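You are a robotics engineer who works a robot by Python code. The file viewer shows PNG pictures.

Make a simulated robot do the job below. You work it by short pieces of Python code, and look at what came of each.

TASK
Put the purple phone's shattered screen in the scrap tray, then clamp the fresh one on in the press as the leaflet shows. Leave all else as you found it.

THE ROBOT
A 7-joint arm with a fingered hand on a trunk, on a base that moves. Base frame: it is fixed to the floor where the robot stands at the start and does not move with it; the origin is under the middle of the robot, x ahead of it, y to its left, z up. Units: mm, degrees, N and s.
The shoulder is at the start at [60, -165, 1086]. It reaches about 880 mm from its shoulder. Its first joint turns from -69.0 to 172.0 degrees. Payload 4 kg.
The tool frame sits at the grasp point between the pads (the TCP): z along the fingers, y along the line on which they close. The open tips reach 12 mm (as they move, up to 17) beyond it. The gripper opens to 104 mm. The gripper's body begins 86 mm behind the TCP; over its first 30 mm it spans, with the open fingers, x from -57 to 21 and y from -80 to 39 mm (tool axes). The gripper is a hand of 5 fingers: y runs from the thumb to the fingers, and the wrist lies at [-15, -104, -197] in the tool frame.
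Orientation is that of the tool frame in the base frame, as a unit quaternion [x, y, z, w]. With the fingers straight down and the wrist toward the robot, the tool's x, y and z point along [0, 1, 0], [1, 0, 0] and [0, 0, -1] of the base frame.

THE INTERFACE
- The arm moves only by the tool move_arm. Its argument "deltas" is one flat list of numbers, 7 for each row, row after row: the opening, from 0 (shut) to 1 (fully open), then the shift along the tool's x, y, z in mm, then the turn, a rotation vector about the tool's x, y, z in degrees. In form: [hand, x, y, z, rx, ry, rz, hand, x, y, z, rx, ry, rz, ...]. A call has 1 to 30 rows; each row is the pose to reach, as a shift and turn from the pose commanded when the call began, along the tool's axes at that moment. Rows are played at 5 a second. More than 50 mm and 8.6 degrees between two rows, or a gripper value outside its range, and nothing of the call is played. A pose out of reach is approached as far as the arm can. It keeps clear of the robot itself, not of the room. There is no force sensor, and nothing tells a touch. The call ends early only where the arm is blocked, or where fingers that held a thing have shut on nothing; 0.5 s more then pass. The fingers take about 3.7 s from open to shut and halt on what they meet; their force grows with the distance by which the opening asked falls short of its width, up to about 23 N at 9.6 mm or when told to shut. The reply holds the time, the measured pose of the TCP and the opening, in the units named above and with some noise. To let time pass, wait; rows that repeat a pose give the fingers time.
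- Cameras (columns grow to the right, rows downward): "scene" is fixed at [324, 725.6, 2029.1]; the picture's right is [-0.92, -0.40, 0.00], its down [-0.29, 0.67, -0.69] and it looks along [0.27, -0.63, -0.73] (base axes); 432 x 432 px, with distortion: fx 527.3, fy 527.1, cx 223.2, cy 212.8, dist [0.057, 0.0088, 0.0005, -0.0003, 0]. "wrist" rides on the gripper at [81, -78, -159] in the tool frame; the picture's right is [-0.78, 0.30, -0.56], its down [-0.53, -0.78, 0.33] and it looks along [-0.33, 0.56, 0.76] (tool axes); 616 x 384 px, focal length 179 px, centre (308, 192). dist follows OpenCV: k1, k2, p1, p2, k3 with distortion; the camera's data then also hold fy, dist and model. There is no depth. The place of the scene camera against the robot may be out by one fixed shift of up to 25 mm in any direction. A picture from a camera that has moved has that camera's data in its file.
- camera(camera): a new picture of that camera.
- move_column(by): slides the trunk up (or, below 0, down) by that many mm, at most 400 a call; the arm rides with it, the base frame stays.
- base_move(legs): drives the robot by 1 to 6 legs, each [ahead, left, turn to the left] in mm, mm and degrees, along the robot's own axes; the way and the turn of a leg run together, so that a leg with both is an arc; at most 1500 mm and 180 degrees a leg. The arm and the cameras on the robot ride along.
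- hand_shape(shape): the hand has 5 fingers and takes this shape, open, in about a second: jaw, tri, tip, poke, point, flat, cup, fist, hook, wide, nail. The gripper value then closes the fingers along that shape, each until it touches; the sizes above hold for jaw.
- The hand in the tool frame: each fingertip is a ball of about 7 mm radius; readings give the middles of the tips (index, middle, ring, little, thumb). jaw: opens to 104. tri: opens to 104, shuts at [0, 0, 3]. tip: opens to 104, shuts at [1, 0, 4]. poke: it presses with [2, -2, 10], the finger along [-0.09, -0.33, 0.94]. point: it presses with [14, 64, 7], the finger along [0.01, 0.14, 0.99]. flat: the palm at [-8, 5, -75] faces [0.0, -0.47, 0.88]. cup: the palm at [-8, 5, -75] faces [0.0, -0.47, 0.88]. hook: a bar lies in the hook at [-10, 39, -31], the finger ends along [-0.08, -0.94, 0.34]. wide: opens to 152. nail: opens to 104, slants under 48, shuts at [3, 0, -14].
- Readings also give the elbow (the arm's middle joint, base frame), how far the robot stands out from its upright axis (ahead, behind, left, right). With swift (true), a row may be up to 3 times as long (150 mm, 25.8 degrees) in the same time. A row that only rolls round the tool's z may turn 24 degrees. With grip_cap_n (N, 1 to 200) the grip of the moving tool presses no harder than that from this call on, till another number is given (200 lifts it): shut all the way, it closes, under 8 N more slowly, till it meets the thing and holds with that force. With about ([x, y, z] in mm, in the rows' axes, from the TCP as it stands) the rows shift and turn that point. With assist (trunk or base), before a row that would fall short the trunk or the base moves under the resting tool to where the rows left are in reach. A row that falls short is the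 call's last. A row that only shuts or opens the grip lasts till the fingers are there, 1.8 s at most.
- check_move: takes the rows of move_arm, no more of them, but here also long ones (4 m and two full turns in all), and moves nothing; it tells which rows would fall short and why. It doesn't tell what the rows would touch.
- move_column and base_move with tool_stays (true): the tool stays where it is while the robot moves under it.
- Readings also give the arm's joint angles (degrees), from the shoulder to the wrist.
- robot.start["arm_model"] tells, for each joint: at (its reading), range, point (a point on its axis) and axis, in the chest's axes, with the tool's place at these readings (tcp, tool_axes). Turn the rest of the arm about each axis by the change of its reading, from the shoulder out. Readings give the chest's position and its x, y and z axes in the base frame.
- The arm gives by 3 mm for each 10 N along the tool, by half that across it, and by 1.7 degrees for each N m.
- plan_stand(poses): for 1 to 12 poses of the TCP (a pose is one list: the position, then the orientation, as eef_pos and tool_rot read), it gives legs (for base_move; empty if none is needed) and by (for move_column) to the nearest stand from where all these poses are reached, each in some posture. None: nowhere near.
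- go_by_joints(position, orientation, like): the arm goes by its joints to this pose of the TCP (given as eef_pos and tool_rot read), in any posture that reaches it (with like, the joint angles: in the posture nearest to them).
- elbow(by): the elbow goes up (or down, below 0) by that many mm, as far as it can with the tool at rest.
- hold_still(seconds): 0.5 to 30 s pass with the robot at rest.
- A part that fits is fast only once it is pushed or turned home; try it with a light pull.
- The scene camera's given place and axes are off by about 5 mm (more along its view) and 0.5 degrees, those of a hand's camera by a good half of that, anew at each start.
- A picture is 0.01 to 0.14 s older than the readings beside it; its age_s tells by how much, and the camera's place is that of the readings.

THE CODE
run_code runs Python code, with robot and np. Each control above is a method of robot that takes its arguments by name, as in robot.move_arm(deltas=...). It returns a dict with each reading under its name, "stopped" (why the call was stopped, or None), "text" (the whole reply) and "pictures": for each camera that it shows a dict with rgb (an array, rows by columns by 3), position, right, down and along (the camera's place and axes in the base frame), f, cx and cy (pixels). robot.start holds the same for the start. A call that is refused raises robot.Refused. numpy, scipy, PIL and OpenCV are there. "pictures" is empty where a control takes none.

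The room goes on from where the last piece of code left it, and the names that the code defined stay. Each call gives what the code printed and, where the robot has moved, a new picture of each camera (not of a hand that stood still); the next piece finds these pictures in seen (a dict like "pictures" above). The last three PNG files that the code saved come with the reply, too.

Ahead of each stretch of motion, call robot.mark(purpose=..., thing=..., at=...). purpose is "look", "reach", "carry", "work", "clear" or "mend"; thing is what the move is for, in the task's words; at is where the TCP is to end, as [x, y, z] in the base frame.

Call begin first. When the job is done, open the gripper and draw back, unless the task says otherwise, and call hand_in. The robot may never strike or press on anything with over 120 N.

Request:
begin()

```text
The code runs in /workdir/runs/start0.
time: 0.0
eef_pos: [303.5, -424.2, 1014.7]
tool_rot: [0.707, 0.707, 0.0, -0.001]
grip_width: 103.9
shape: jaw
fingertips: [[6.2, 57.8, 3.5], [-11.3, 58.9, 3.3], [-28.5, 58.7, 1.0], [-42.8, 56.5, -18.7], [0.8, -59.4, 2.1]]
joint angles: [-18.7, 62.4, 71.7, 127.2, 85.2, -109.3, 11.2]
elbow: [20.4, -476.1, 951.7]
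trunk travel left (down, up): [-581.0, 329.0]
robot x, y, heading: [0.3, -1.3, 0.2]
stands out: [379.0, 240.0, 240.0, 543.0]
chest position: [1.1, -4.4, 1085.8]
chest axes: [[1.0, 0.0, -0.0005], [0.0, 1.0, 0.004], [0.0005, -0.004, 1.0]]
at 0 s; pictures: scene, wrist
```

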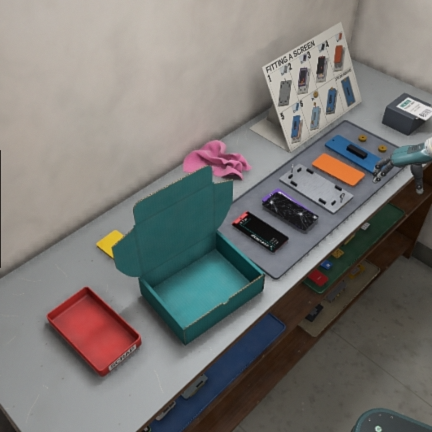

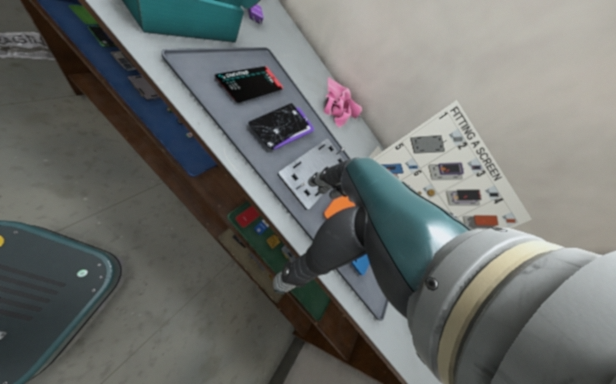

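```python
from PIL import Image
import cv2
print(robot.start.keys())
for k,v in robot.start.items():
    if k!='pictures': print(k,v)
for c,p in robot.start['pictures'].items():
    print(c,{k:(v if k!='rgb' else v.shape) for k,v in p.items()})
def crop(p,box,s,name):
    im=Image.fromarray(p['rgb'] if isinstance(p,dict) else p).crop(box)
    im=im.resize((int(im.width*s),int(im.height*s)),Image.BICUBIC); im.save(name)
P=robot.start['pictures']
crop(P['scene'],(250,10,380,160),7,'a.png')
crop(P['scene'],(210,100,432,290),5,'b.png')
crop(P['wrist'],(360,80,540,240),6,'c.png')
```

```text
dict_keys(['stopped', 'text', 'time', 'eef_pos', 'tool_rot', 'grip_width', 'shape', 'fingertips', 'joint angles', 'elbow', 'trunk travel left (down, up)', 'robot x, y, heading', 'stands out', 'chest position', 'chest axes', 'pictures', 'arm_model'])
stopped None
text time: 0.0
eef_pos: [303.5, -424.2, 1014.7]
tool_rot: [0.707, 0.707, 0.0, -0.001]
grip_width: 103.9
shape: jaw
fingertips: [[6.2, 57.8, 3.5], [-11.3, 58.9, 3.3], [-28.5, 58.7, 1.0], [-42.8, 56.5, -18.7], [0.8, -59.4, 2.1]]
joint angles: [-18.7, 62.4, 71.7, 127.2, 85.2, -109.3, 11.2]
elbow: [20.4, -476.1, 951.7]
trunk travel left (down, up): [-581.0, 329.0]
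robot x, y, heading: [0.3, -1.3, 0.2]
stands out: [379.0, 240.0, 240.0, 543.0]
chest position: [1.1, -4.4, 1085.8]
chest axes: [[1.0, 0.0, -0.0005], [0.0, 1.0, 0.004], [0.0005, -0.004, 1.0]]
time 0.0
eef_pos [303.5, -424.2, 1014.7]
tool_rot [0.707, 0.707, 0.0, -0.001]
grip_width 103.9
shape jaw
fingertips [[6.2, 57.8, 3.5], [-11.3, 58.9, 3.3], [-28.5, 58.7, 1.0], [-42.8, 56.5, -18.7], [0.8, -59.4, 2.1]]
joint angles [-18.7, 62.4, 71.7, 127.2, 85.2, -109.3, 11.2]
elbow [20.4, -476.1, 951.7]
trunk travel left (down, up) [-581.0, 329.0]
robot x, y, heading [0.3, -1.3, 0.2]
stands out [379.0, 240.0, 240.0, 543.0]
chest position [1.1, -4.4, 1085.8]
chest axes [[1.0, 0.0, -0.0005], [0.0, 1.0, 0.004], [0.0005, -0.004, 1.0]]
arm_model {'at': [-18.68, 62.45, 71.75, 127.2, 85.21, -109.28, 11.25], 'range': [[-66.0, 170.0], [-23.0, 147.0], [-147.0, 147.0], [2.0, 144.0], [-164.0, 164.0], [-115.0, 115.0], [-172.0, 172.0]], 'point': [[59.5, -90.7, 0.3], [59.5, -160.7, 0.6], [44.4, -251.3, -43.8], [20.5, -471.4, -133.3], [80.3, -471.5, -47.8], [197.9, -430.3, 130.6], [231.0, -430.5, 86.7]], 'axis': [[0.0, -1.0, 0.004], [-0.9475, 0.0013, 0.3197], [-0.1479, -0.8883, -0.4348], [-0.811, -0.1426, 0.5674], [0.5403, 0.1894, 0.8199], [0.1559, -0.98, 0.1237], [0.6022, -0.0049, -0.7983]], 'slides': [False, False, False, False, False, False, False], 'tcp': [302.4, -416.5, -66.6], 'tool_axes': [[-0.0002, 1.0, -0.0063], [1.0, 0.0002, 0.0004], [0.0004, -0.0063, -1.0]]}
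scene {'position': array([ 324. ,  725.6, 2029.1]), 'right': array([-0.9185, -0.3954,  0.    ]), 'down': array([-0.287 ,  0.6667, -0.6878]), 'along': array([ 0.272 , -0.6317, -0.7259]), 'f': 527.3, 'cx': 223.2, 'cy': 212.8, 'fy': 527.1, 'dist': array([ 0.057 ,  0.0088,  0.0005, -0.0003,  0.    ]), 'model': 'radial', 'age_s': 0.054, 'rgb': (432, 432, 3)}
wrist {'position': array([ 225.3, -342.5, 1175.3]), 'right': array([ 0.2984, -0.776 ,  0.5557]), 'down': array([-0.7763, -0.536 , -0.3317]), 'along': array([ 0.5552, -0.3325, -0.7624]), 'f': 178.9, 'cx': 308.0, 'cy': 192.0, 'age_s': 0.036, 'rgb': (384, 616, 3)}
at 0 s; pictures: a.png, b.png, c.png
```

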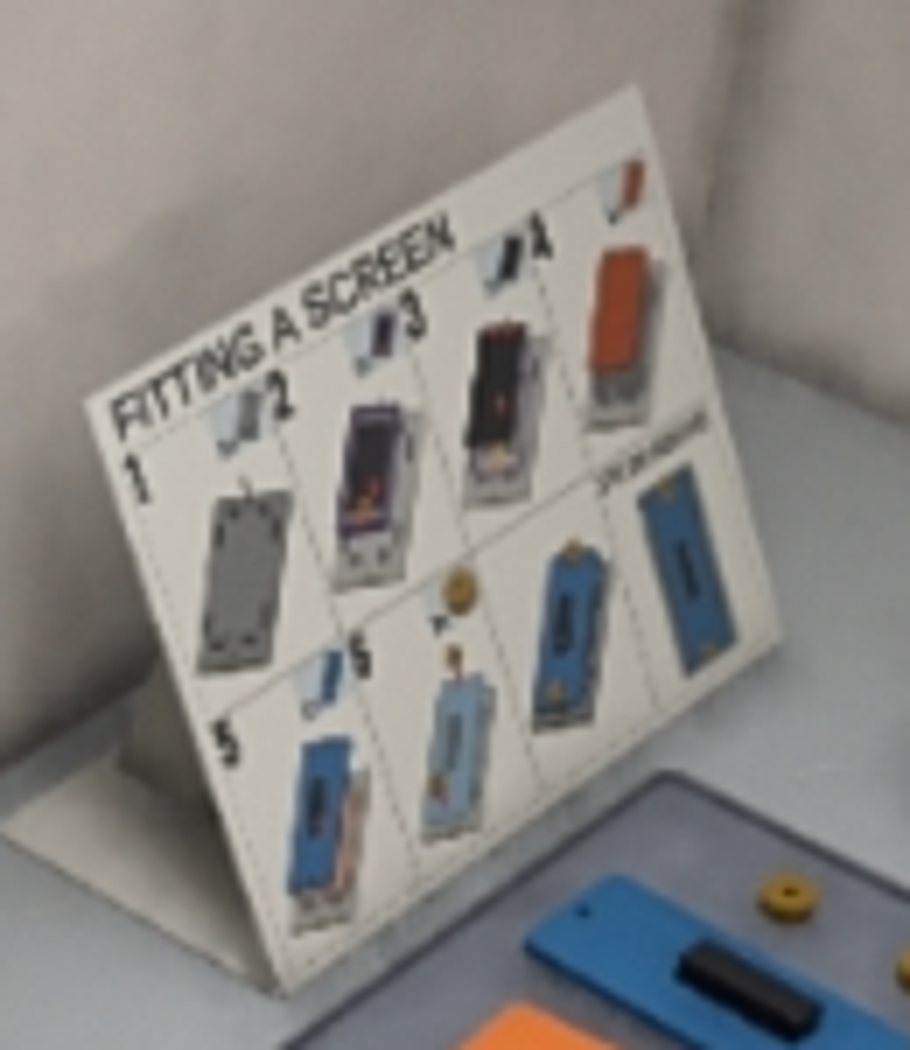

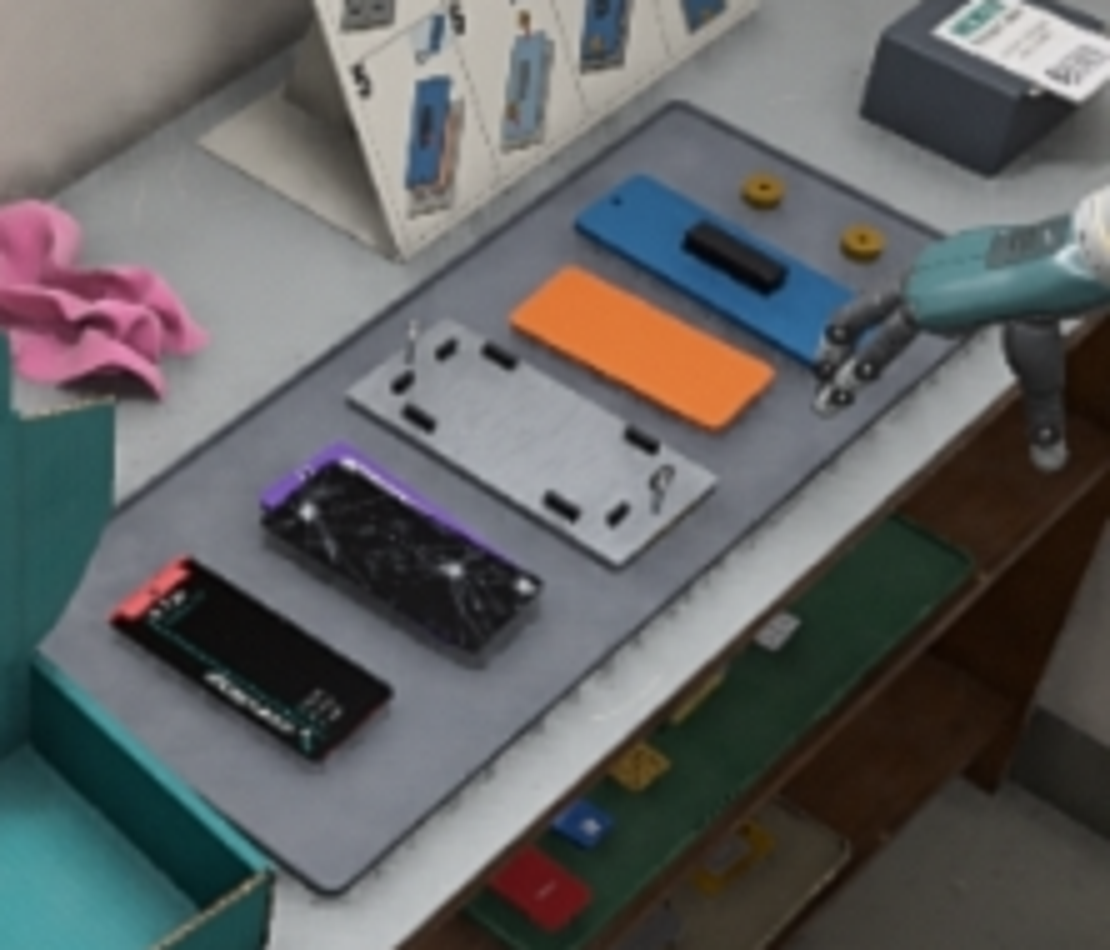

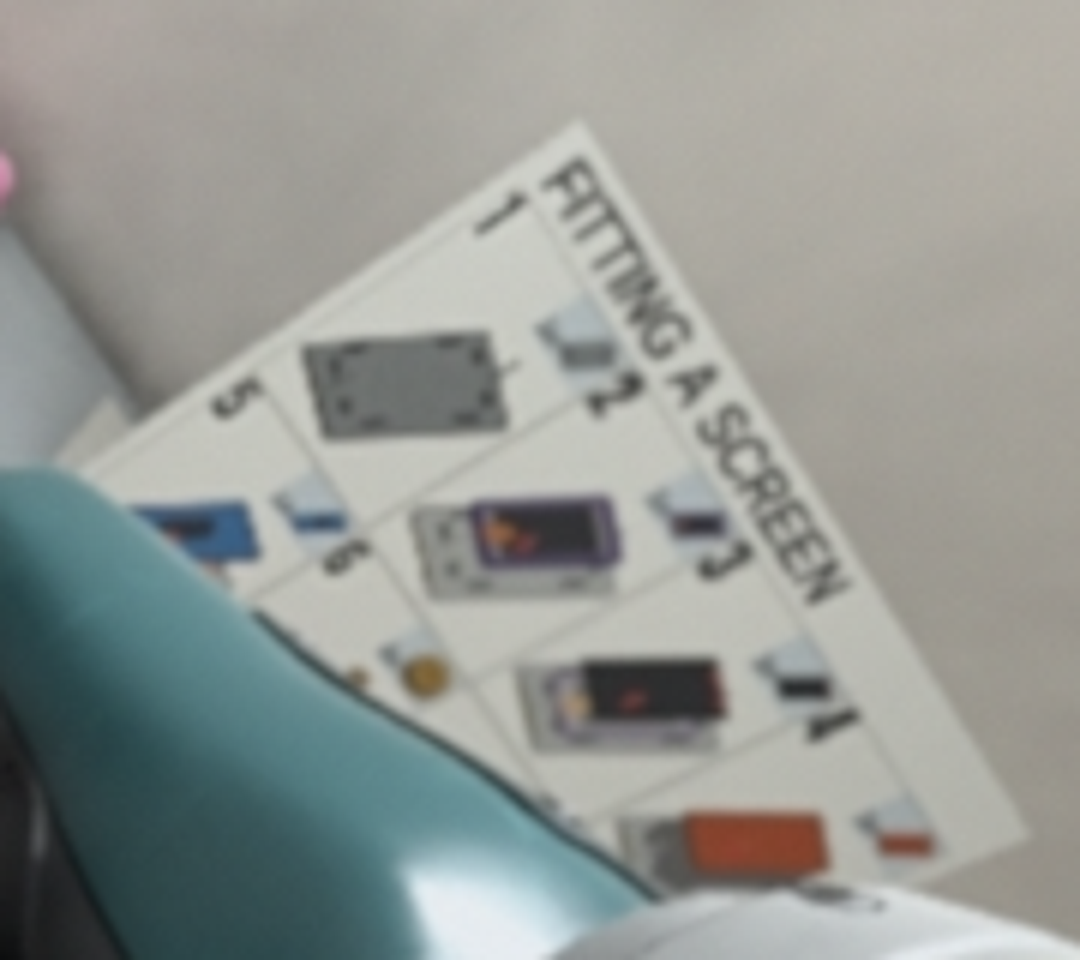

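```python
def snap(cam,n=8):
    L=[]
    for i in range(n):
        r=robot.camera(camera=cam); p=r['pictures'][cam]; L.append(p['rgb'].astype(float))
    q=dict(p); q['rgb']=np.clip(np.mean(L,0)+.5,0,255).astype(np.uint8); q['f32']=np.mean(L,0); return q
S0=snap('scene',16); W0=snap('wrist',16)
print({k:v for k,v in W0.items() if k not in('rgb','f32')})
crop(S0,(0,0,432,432),2.5,'a.png')
crop(S0,(220,120,400,270),7,'b.png')
crop(W0,(190,40,400,290),5,'c.png')
```

```text
{'position': array([ 225.3, -342.5, 1175.3]), 'right': array([ 0.2984, -0.776 ,  0.5557]), 'down': array([-0.7763, -0.536 , -0.3317]), 'along': array([ 0.5552, -0.3325, -0.7624]), 'f': 178.9, 'cx': 308.0, 'cy': 192.0, 'age_s': 0.036}
at 0 s; pictures: a.png, b.png, c.png
```

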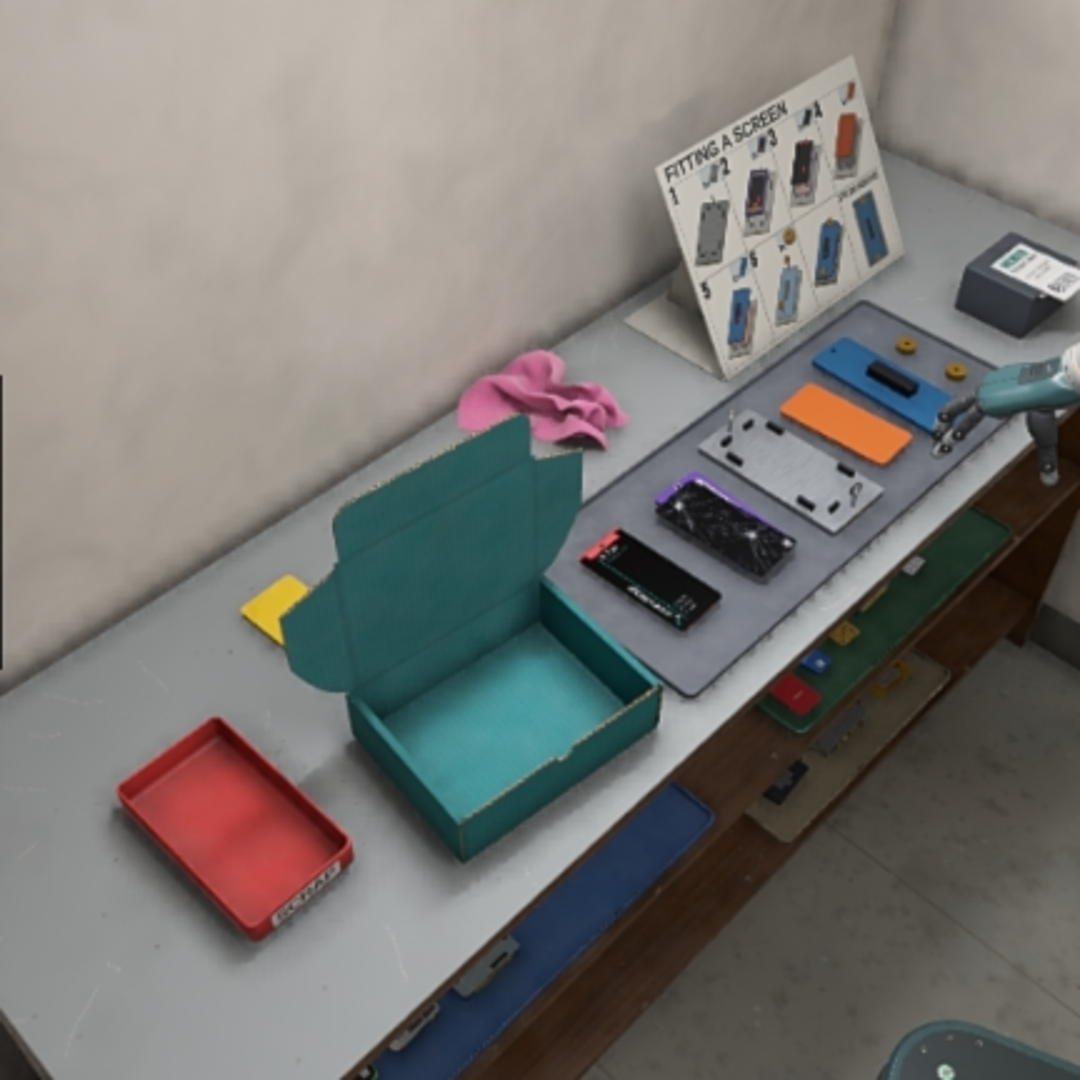

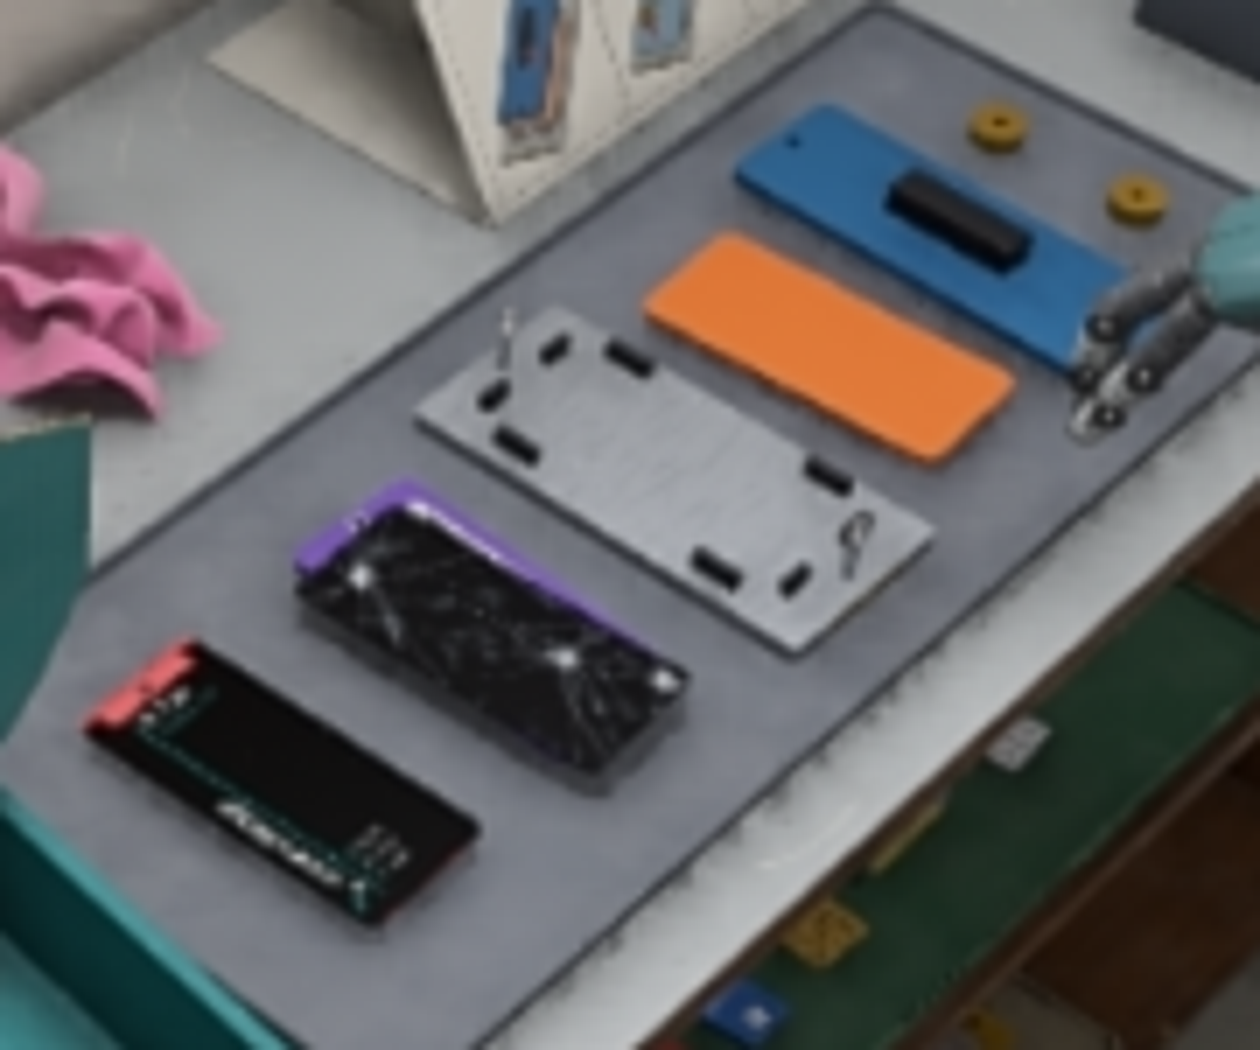

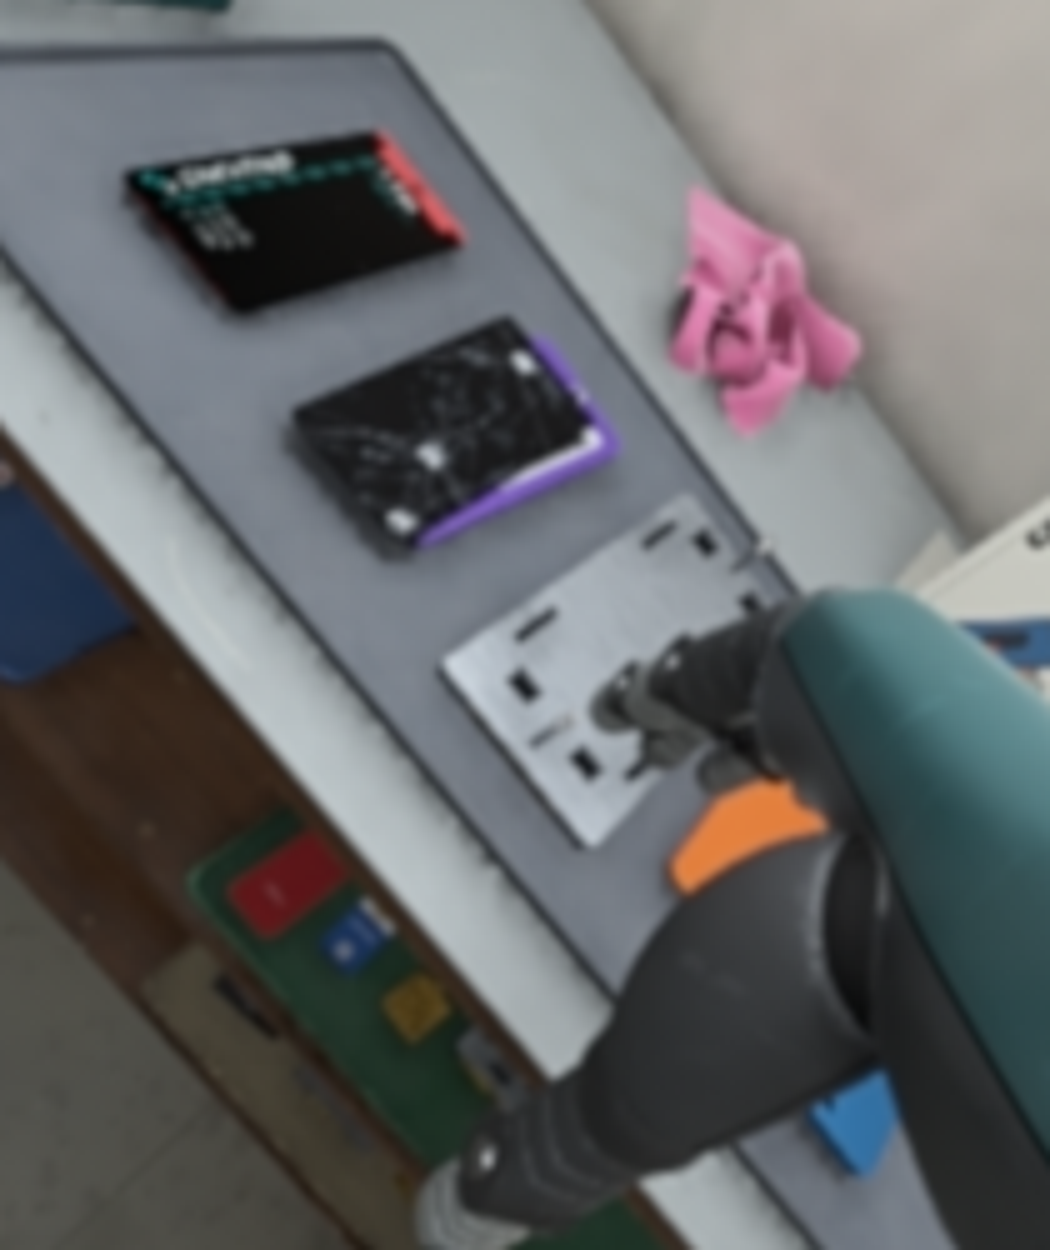

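```python
from scipy.spatial.transform import Rotation as Rot
np.set_printoptions(precision=1,suppress=True)
def ray(p,u,v):
    if 'dist' in p:
        K=np.array([[p['f'],0,p['cx']],[0,p.get('fy',p['f']),p['cy']],[0,0,1.]])
        x,y=cv2.undistortPoints(np.array([[[u,v]]],float),K,np.array(p['dist'],float))[0,0]
    else: x=(u-p['cx'])/p['f']; y=(v-p['cy'])/p['f']
    d=p['along']+x*p['right']+y*p['down']; return np.array(p['position'],float),d/np.linalg.norm(d)
def onz(p,u,v,z):
    o,d=ray(p,u,v); return o+d*(z-o[2])/d[2]
def proj(p,X):
    X=np.atleast_2d(X)-p['position']; z=X@p['along']; x=X@p['right']/z; y=X@p['down']/z
    if 'dist' in p:
        k1,k2,p1,p2,k3=p['dist']; r=x*x+y*y; s=1+k1*r+k2*r*r+k3*r**3
        x,y=x*s+2*p1*x*y+p2*(r+2*x*x), y*s+p1*(r+2*y*y)+2*p2*x*y
    return np.c_[p['cx']+p['f']*x,p['cy']+p.get('fy',p['f'])*y]
def tri(obs):
    A=np.zeros((3,3));b=np.zeros(3);R=[]
    for p,u,v in obs:
        o,d=ray(p,u,v);M=np.eye(3)-np.outer(d,d);A+=M;b+=M@o;R.append((o,M))
    X=np.linalg.solve(A,b);return X,[round(float(np.linalg.norm(M@(X-o))),1) for o,M in R]
s=lambda x,y:(S0,220+x/7,120+y/7); w=lambda x,y:(W0,190+x/5,40+y/5)
for n,a,b in [('base near-left',(797,648),(443,663)),('base far-left',(416,410),(690,495)),('base near right',(935,530),(592,845)),
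 ('imp1',(360,575),(523,361)),('imp2',(566,657),(431,454)),('imp3',(665,681),(402,520)),
 ('fresh fl',(83,724),(382,131)),('fresh fr',(192,640),(464,240)),('fresh nl',(372,925),(125,172)),('fresh nr',(483,828),(238,314)),
 ('peg',(717,568),(535,625)),('peg',(795,580),(523,685)),('peg',(516,445),(660,535)),('peg',(493,396),(706,543))]:
    print(n,*tri([s(*a),w(*b)]))
```

```text
base near-left [ 445.7 -399.5  879.8] [6.6, 6.6]
base far-left [ 646.7 -480.5  873.1] [7.9, 7.9]
base near right [ 409.5 -490.1  882.5] [6.4, 6.4]
imp1 [ 631.2 -363.3  880.9] [8.2, 8.2]
imp2 [ 533.6 -350.8  883.7] [7.3, 7.3]
imp3 [ 491.5 -355.3  883.5] [6.4, 6.4]
fresh fl [ 710.5 -241.9  873.3] [7.8, 7.8]
fresh fr [ 686.3 -305.1  873.5] [7.9, 7.9]
fresh nl [ 562.7 -190.3  873.3] [5.8, 5.8]
fresh nr [ 537.7 -255.8  873.9] [6.2, 6.2]
peg [ 489.8 -427.7  882.9] [7.5, 7.5]
peg [ 456.8 -433.5  884.3] [7.0, 7.0]
peg [ 595.7 -469.9  879.3] [8.0, 8.0]
peg [ 616.1 -497.6  878.4] [7.9, 7.9]
at 0 s; pictures: none, as the robot has not moved
```

```python
from PIL import ImageDraw
st=robot.start
def Rof(r): return Rot.from_quat(r['tool_rot']).as_matrix()
def tipsW(r): return np.array(r['eef_pos'])+np.array(r['fingertips'])@Rof(r).T
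def overlay(p,box,sc,name,pts=(),lines=()):
    im=Image.fromarray(p['rgb']).crop(box); im=im.resize((int(im.width*sc),int(im.height*sc)),Image.BICUBIC)
    d=ImageDraw.Draw(im)
    for X in pts:
        u,v=(proj(p,X)[0]-box[:2])*sc; d.ellipse([u-3,v-3,u+3,v+3],outline=(0,255,0))
    for L in lines:
        uv=(proj(p,np.array(L))-box[:2])*sc; d.line([tuple(a) for a in uv],fill=(0,255,0))
    im.save(name)
overlay(S0,(360,130,432,205),12,'a.png',tipsW(st))
def plan(p,z,x0,x1,y0,y1,sc,name=None,grid=50,T=None):
    # picture: up=+x, left=+y
    xs=x1-(np.arange(int((x1-x0)*sc))+.5)/sc; ys=y1-(np.arange(int((y1-y0)*sc))+.5)/sc
    X,Y=np.meshgrid(xs,ys,indexing='ij'); Pw=np.c_[X.ravel(),Y.ravel(),np.full(X.size,z)]
    if T is not None: Pw=T(Pw)
    uv=proj(p,Pw)-.5; uv[((Pw-p['position'])@p['along'])<1]=-10
    src=p['f32'].astype(np.float32) if 'f32' in p else p['rgb'].astype(np.float32)
    out=cv2.remap(src,uv[:,0].reshape(X.shape).astype(np.float32),uv[:,1].reshape(X.shape).astype(np.float32),cv2.INTER_CUBIC)
    out=np.clip(out,0,255).astype(np.uint8)
    im=Image.fromarray(out)
    if grid:
        d=ImageDraw.Draw(im,'RGBA')
        for x in np.arange(np.ceil(x0/grid)*grid,x1,grid):
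            d.line([(0,(x1-x)*sc),(im.width,(x1-x)*sc)],fill=(255,255,0,70)); d.text((2,(x1-x)*sc),str(int(x)),fill=(255,255,0))
        for y in np.arange(np.ceil(y0/grid)*grid,y1,grid):
            d.line([((y1-y)*sc,0),((y1-y)*sc,im.height)],fill=(255,255,0,70)); d.text(((y1-y)*sc+2,2),str(int(y)),fill=(255,255,0))
    if name: im.save(name)
    return im
plan(S0,875,250,1200,-950,450,0.9,'b.png',100)
plan(W0,875,300,800,-750,-100,1.8,'c.png')
```

```text
at 0 s; pictures: a.png, b.png, c.png
```

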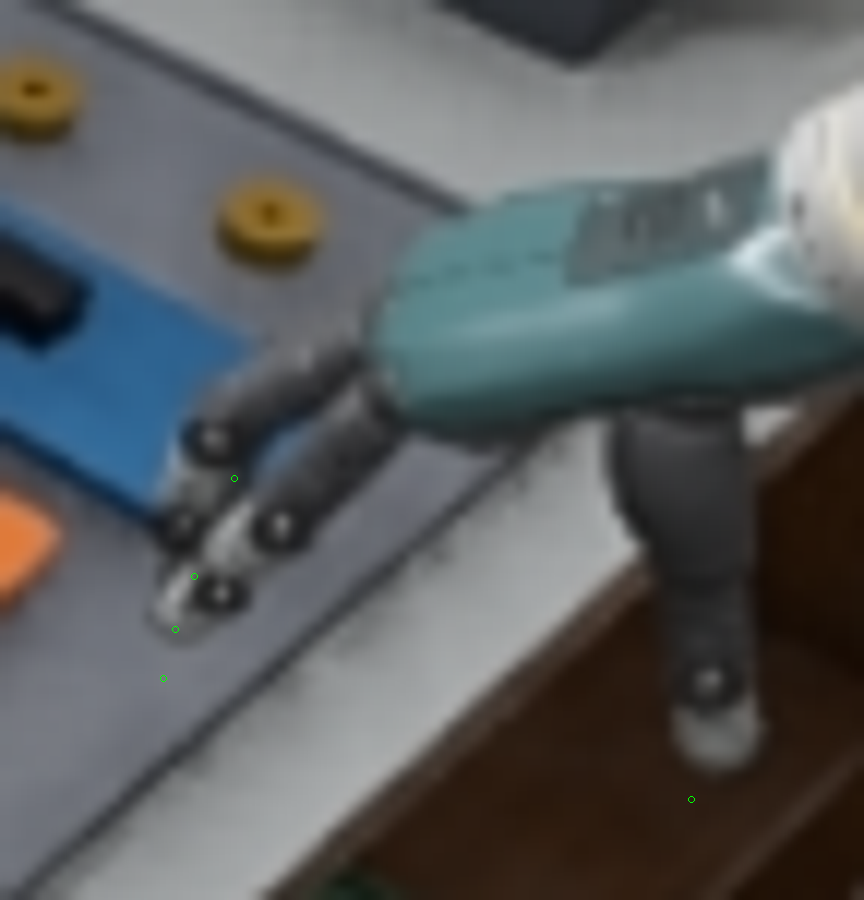

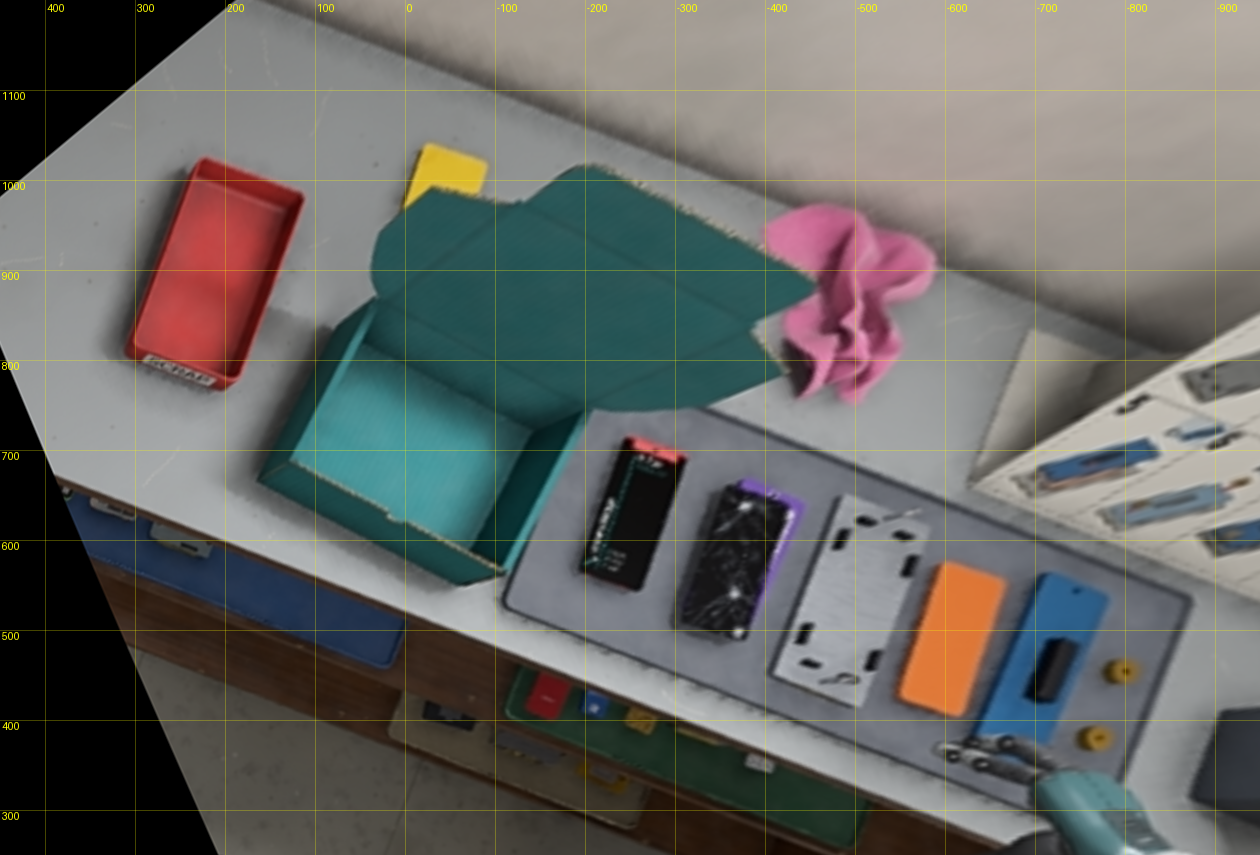

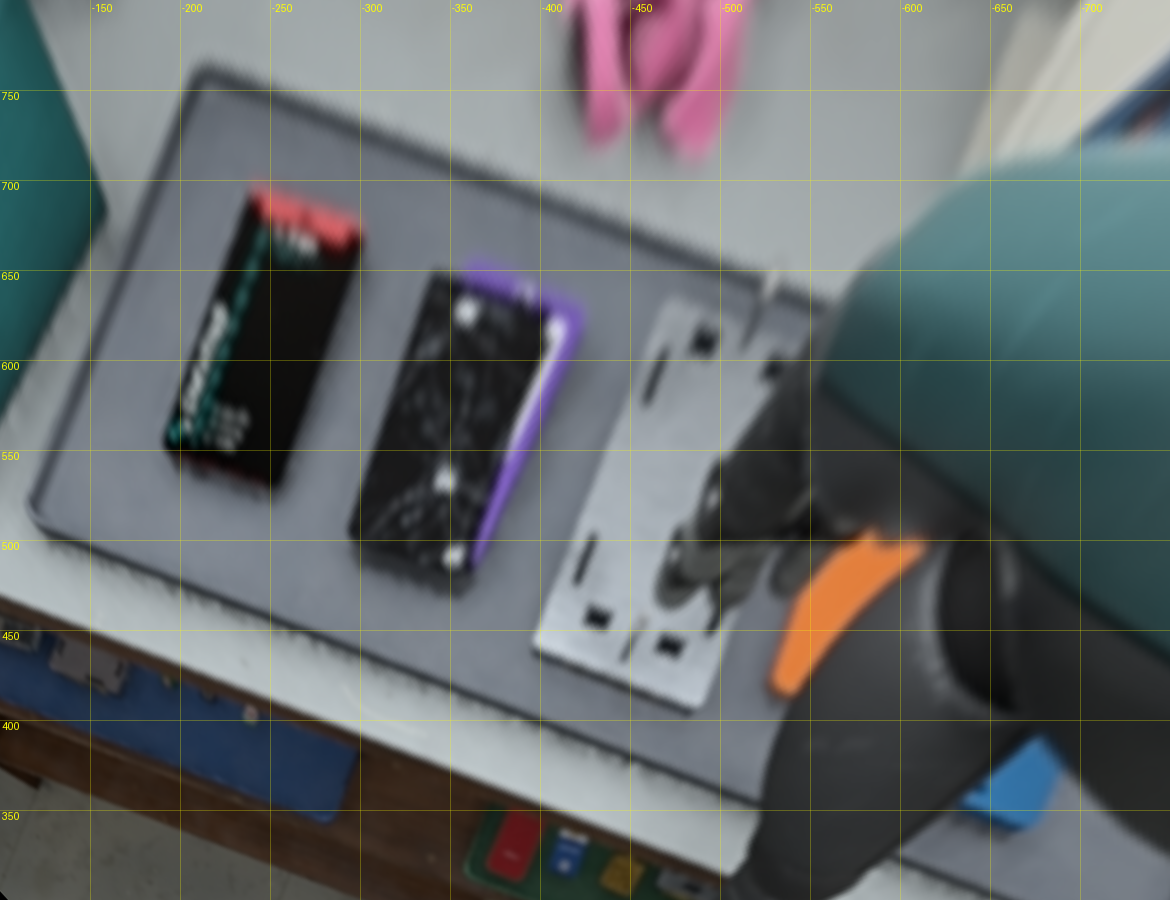

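```python
tw=tipsW(st)
obs=[(tw[4],(360+718/12,130+738/12)),(tw[0],(360+182/12,130+612/12))]
sh=[]
for X,(u,v) in obs:
    o,d=ray(S0,u,v); e=(X-o)-d*((X-o)@d); sh.append(e); print(e)
SH=np.mean(sh,0)
def fixS(p):
    q=dict(p); q['position']=np.array([324.,725.6,2029.1])+SH; return q
S1=fixS(S0); s=lambda x,y:(S1,220+x/7,120+y/7)
for n,a,b in [('base near-left',(797,648),(443,663)),('base far-left',(416,410),(690,495)),('base near right',(935,530),(592,845)),
 ('imp1',(360,575),(523,361)),('imp2',(566,657),(431,454)),('imp3',(665,681),(402,520)),
 ('fresh fl',(83,724),(382,131)),('fresh fr',(192,640),(464,240)),('fresh nl',(372,925),(125,172)),('fresh nr',(483,828),(238,314)),
 ('peg',(717,568),(535,625)),('peg',(795,580),(523,685)),('peg',(516,445),(660,535)),('peg',(493,396),(706,543))]:
    print(n,*tri([s(*a),w(*b)]))
sl=lambda x,y:(S1,250+x/7,10+y/7); wl=lambda x,y:(W0,360+x/6,80+y/6)
TL,e1=tri([sl(85,402),wl(580,120)]);TR,e2=tri([sl(636,85),wl(1030,835)])
BL=onz(*sl(283,993),866);BR=onz(*sl(783,640),866)
print(TL,e1,TR,e2,BL,BR)
def rect(p,TL,TR,BL,name,W=1200,H=850,m=.04):
    a,b=np.meshgrid(np.linspace(-m,1+m,W),np.linspace(-m,1+m,H))
    Pw=TL+a.reshape(-1,1)*(TR-TL)+b.reshape(-1,1)*(BL-TL)
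    uv=(proj(p,Pw)-.5).astype(np.float32)
    out=cv2.remap(p['f32'].astype(np.float32),uv[:,0].reshape(H,W),uv[:,1].reshape(H,W),cv2.INTER_LANCZOS4)
    Image.fromarray(np.clip(out,0,255).astype(np.uint8)).save(name)
rect(S1,TL,TR,BL,'a.png');rect(W0,TL,TR,BL,'b.png')
```

```text
[  1.3   9.6 -11.2]
[ -0.6  10.4 -11.9]
base near-left [ 450.4 -398.8  864.9] [1.0, 1.0]
base far-left [ 650.4 -478.2  863.4] [0.8, 0.8]
base near right [ 414.1 -493.4  865.3] [0.3, 0.3]
imp1 [ 635.5 -359.8  870.8] [1.6, 1.6]
imp2 [ 538.2 -347.7  872. ] [1.2, 1.2]
imp3 [ 496.2 -352.7  870.7] [0.6, 0.6]
fresh fl [ 714.8 -236.8  864.4] [1.4, 1.4]
fresh fr [ 690.6 -300.7  864.2] [1.4, 1.4]
fresh nl [ 567.  -184.   863.1] [0.5, 0.5]
fresh nr [ 542.3 -250.7  862.7] [0.7, 0.7]
peg [ 494.4 -426.9  869.7] [1.3, 1.3]
peg [ 461.5 -433.4  869.9] [0.9, 0.9]
peg [ 599.7 -468.   868.9] [1.0, 1.0]
peg [ 619.8 -495.7  868.5] [0.8, 0.8]
[ 800.3 -679.6 1114.7] [2.1, 2.1] [  648.5 -1067.1  1114.3] [1.1, 1.1] [ 659.6 -616.4  866. ] [ 507.  -997.6  866. ]
at 0 s; pictures: a.png, b.png
```

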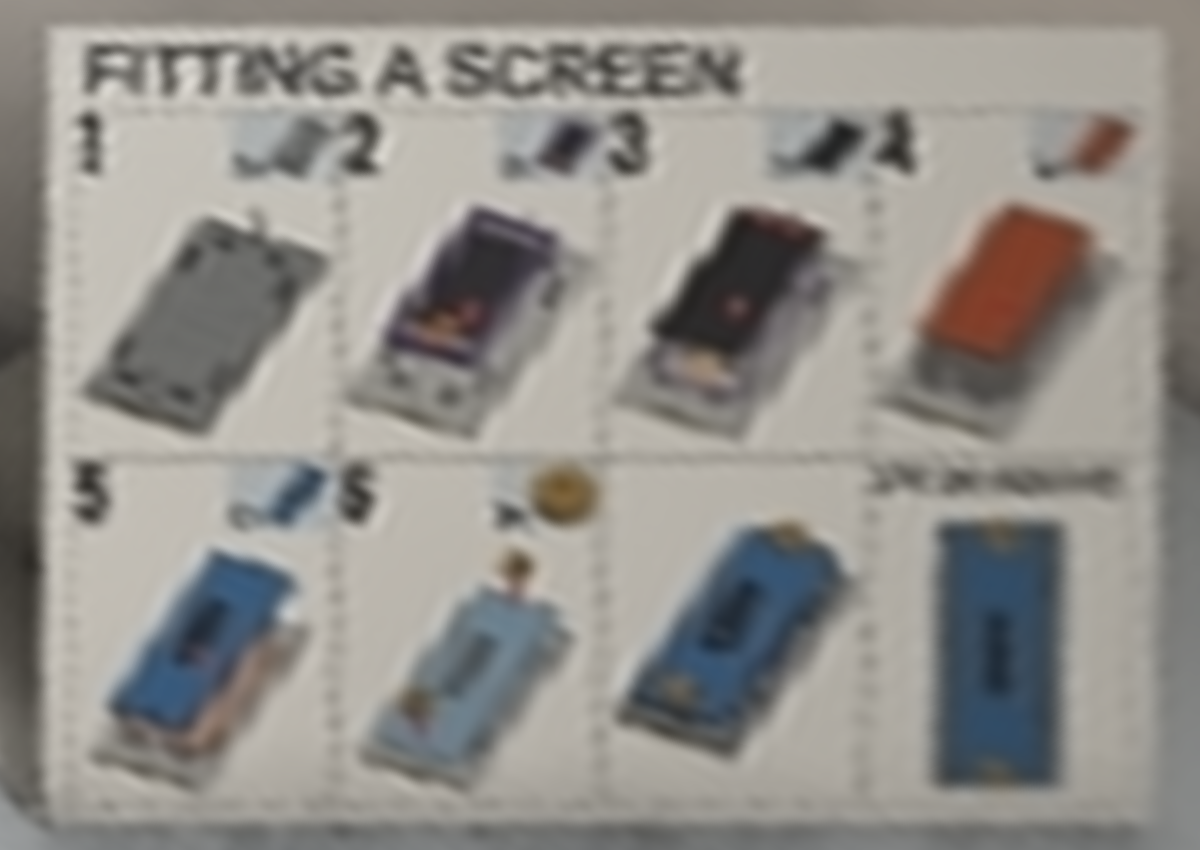

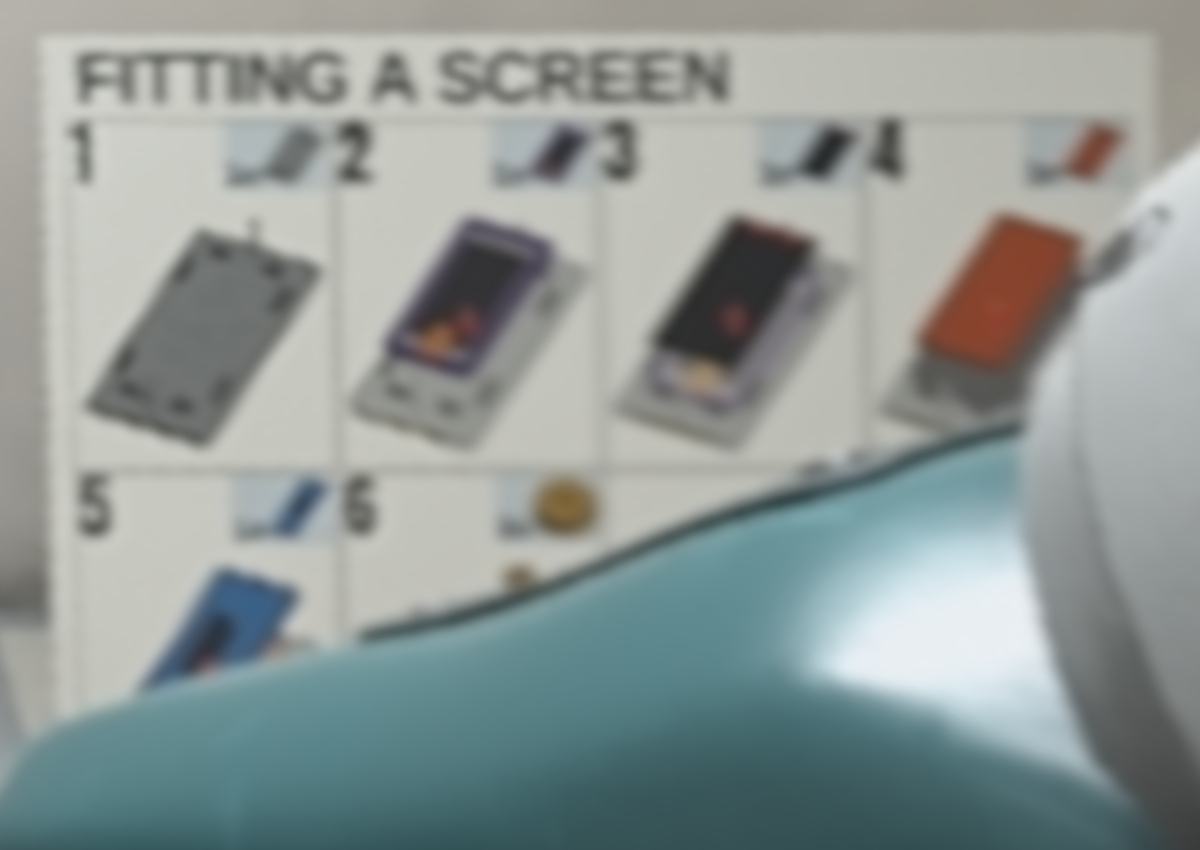

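```python
from scipy.spatial.transform import Slerp
TH=-21.4
RB=Rot.from_euler('z',TH,degrees=True).as_matrix()
B2W=lambda p:np.asarray(p,float)@RB.T
W2B=lambda p:np.asarray(p,float)@RB
R0=np.array([[0,1,0],[1,0,0],[0,0,-1.]]).T
def Rt(yaw,tx=0,ty=0):
    # yaw: direction of the tool's y in the bench frame; tx,ty: leans about the tool's own axes
    return Rot.from_euler('z',TH+yaw,degrees=True).as_matrix()@R0@Rot.from_euler('Y',ty,degrees=True).as_matrix()@Rot.from_euler('X',tx,degrees=True).as_matrix()
CMD={'p':np.array(st['eef_pos'],float),'R':Rof(st),'g':1.0}
LAST=st
def rowsfor(poses):
    out=[]
    for p,R,g in poses:
        out+= [float(np.clip(g,0,1))]+list(CMD['R'].T@(p-CMD['p']))+list(Rot.from_matrix(CMD['R'].T@R).as_rotvec(degrees=True))
    return [float(x) for x in out]
def path(wps,step=30,ang=6.5):
    # wps: (world position, R, g[, step])
    p0,Ra,g0=CMD['p'],CMD['R'],CMD['g'];out=[]
    for wp in wps:
        p,R,g=wp[:3]; stp=wp[3] if len(wp)>3 else step
        p=np.asarray(p,float); R=Ra if R is None else R; g=g0 if g is None else g
        rv=Rot.from_matrix(Ra.T@R).as_rotvec()
        n=max(1,int(np.ceil(max(np.linalg.norm(p-p0)/stp,np.degrees(np.linalg.norm(rv))/ang)-1e-6)))
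        for i in range(1,n+1):
            t=i/n; out.append((p0+(p-p0)*t,Ra@Rot.from_rotvec(rv*t).as_matrix(),g0+(g-g0)*t))
        p0,Ra,g0=p,R,g
    return out
def show(r):
    R=Rof(r); e=Rot.from_matrix(CMD['R'].T@R).as_rotvec(degrees=True)
    print('t',r['time'],'stopped',r['stopped'],'| bench',W2B(r['eef_pos']),'cmd',W2B(CMD['p']),'roterr',e,'grip',r['grip_width'])
    print('  joints',r['joint angles'],'elbow',r['elbow'],'trunk',r['trunk travel left (down, up)'],'base',r['robot x, y, heading'])
    print('  tips',r['fingertips'])
def play(poses,**kw):
    global LAST
    for i in range(0,len(poses),30):
        ch=poses[i:i+30]; r=robot.move_arm(deltas=rowsfor(ch),**kw); LAST=r
        CMD['p'],CMD['R'],CMD['g']=ch[-1]
        if r['stopped']:
            print(r['text']); CMD['p']=np.array(r['eef_pos'],float);CMD['R']=Rof(r); break
    show(r); return r
def go(wps,step=30,ang=6.5,**kw): return play(path(wps,step,ang),**kw)
def chk(wps):
    r=robot.check_move(deltas=rowsfor(path(wps,120,20))); print(r['text'])
def bplan(p,z,u0,u1,v0,v1,sc,name=None,grid=20): return plan(p,z,u0,u1,v0,v1,sc,name,grid,T=B2W)
bplan(S1,864,500,820,-640,100,1.8,'a.png',50)
bplan(W0,871,540,780,-330,80,3,'b.png',20)
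bplan(S1,860,450,1000,50,700,1.6,'c.png',50)
chk([(B2W([650,-115,960]),Rt(90),1),(B2W([650,-115,875]),Rt(90),1)])
```

```text
every row is in reach
fingertips at the last pose, as now bent (base frame): [[578.0, -287.0, 874.0], [595.0, -293.0, 873.0], [610.0, -299.0, 877.0], [624.0, -306.0, 896.0], [541.0, -398.0, 875.0]]
at 0 s; pictures: scene, wrist, a.png, b.png, c.png
```

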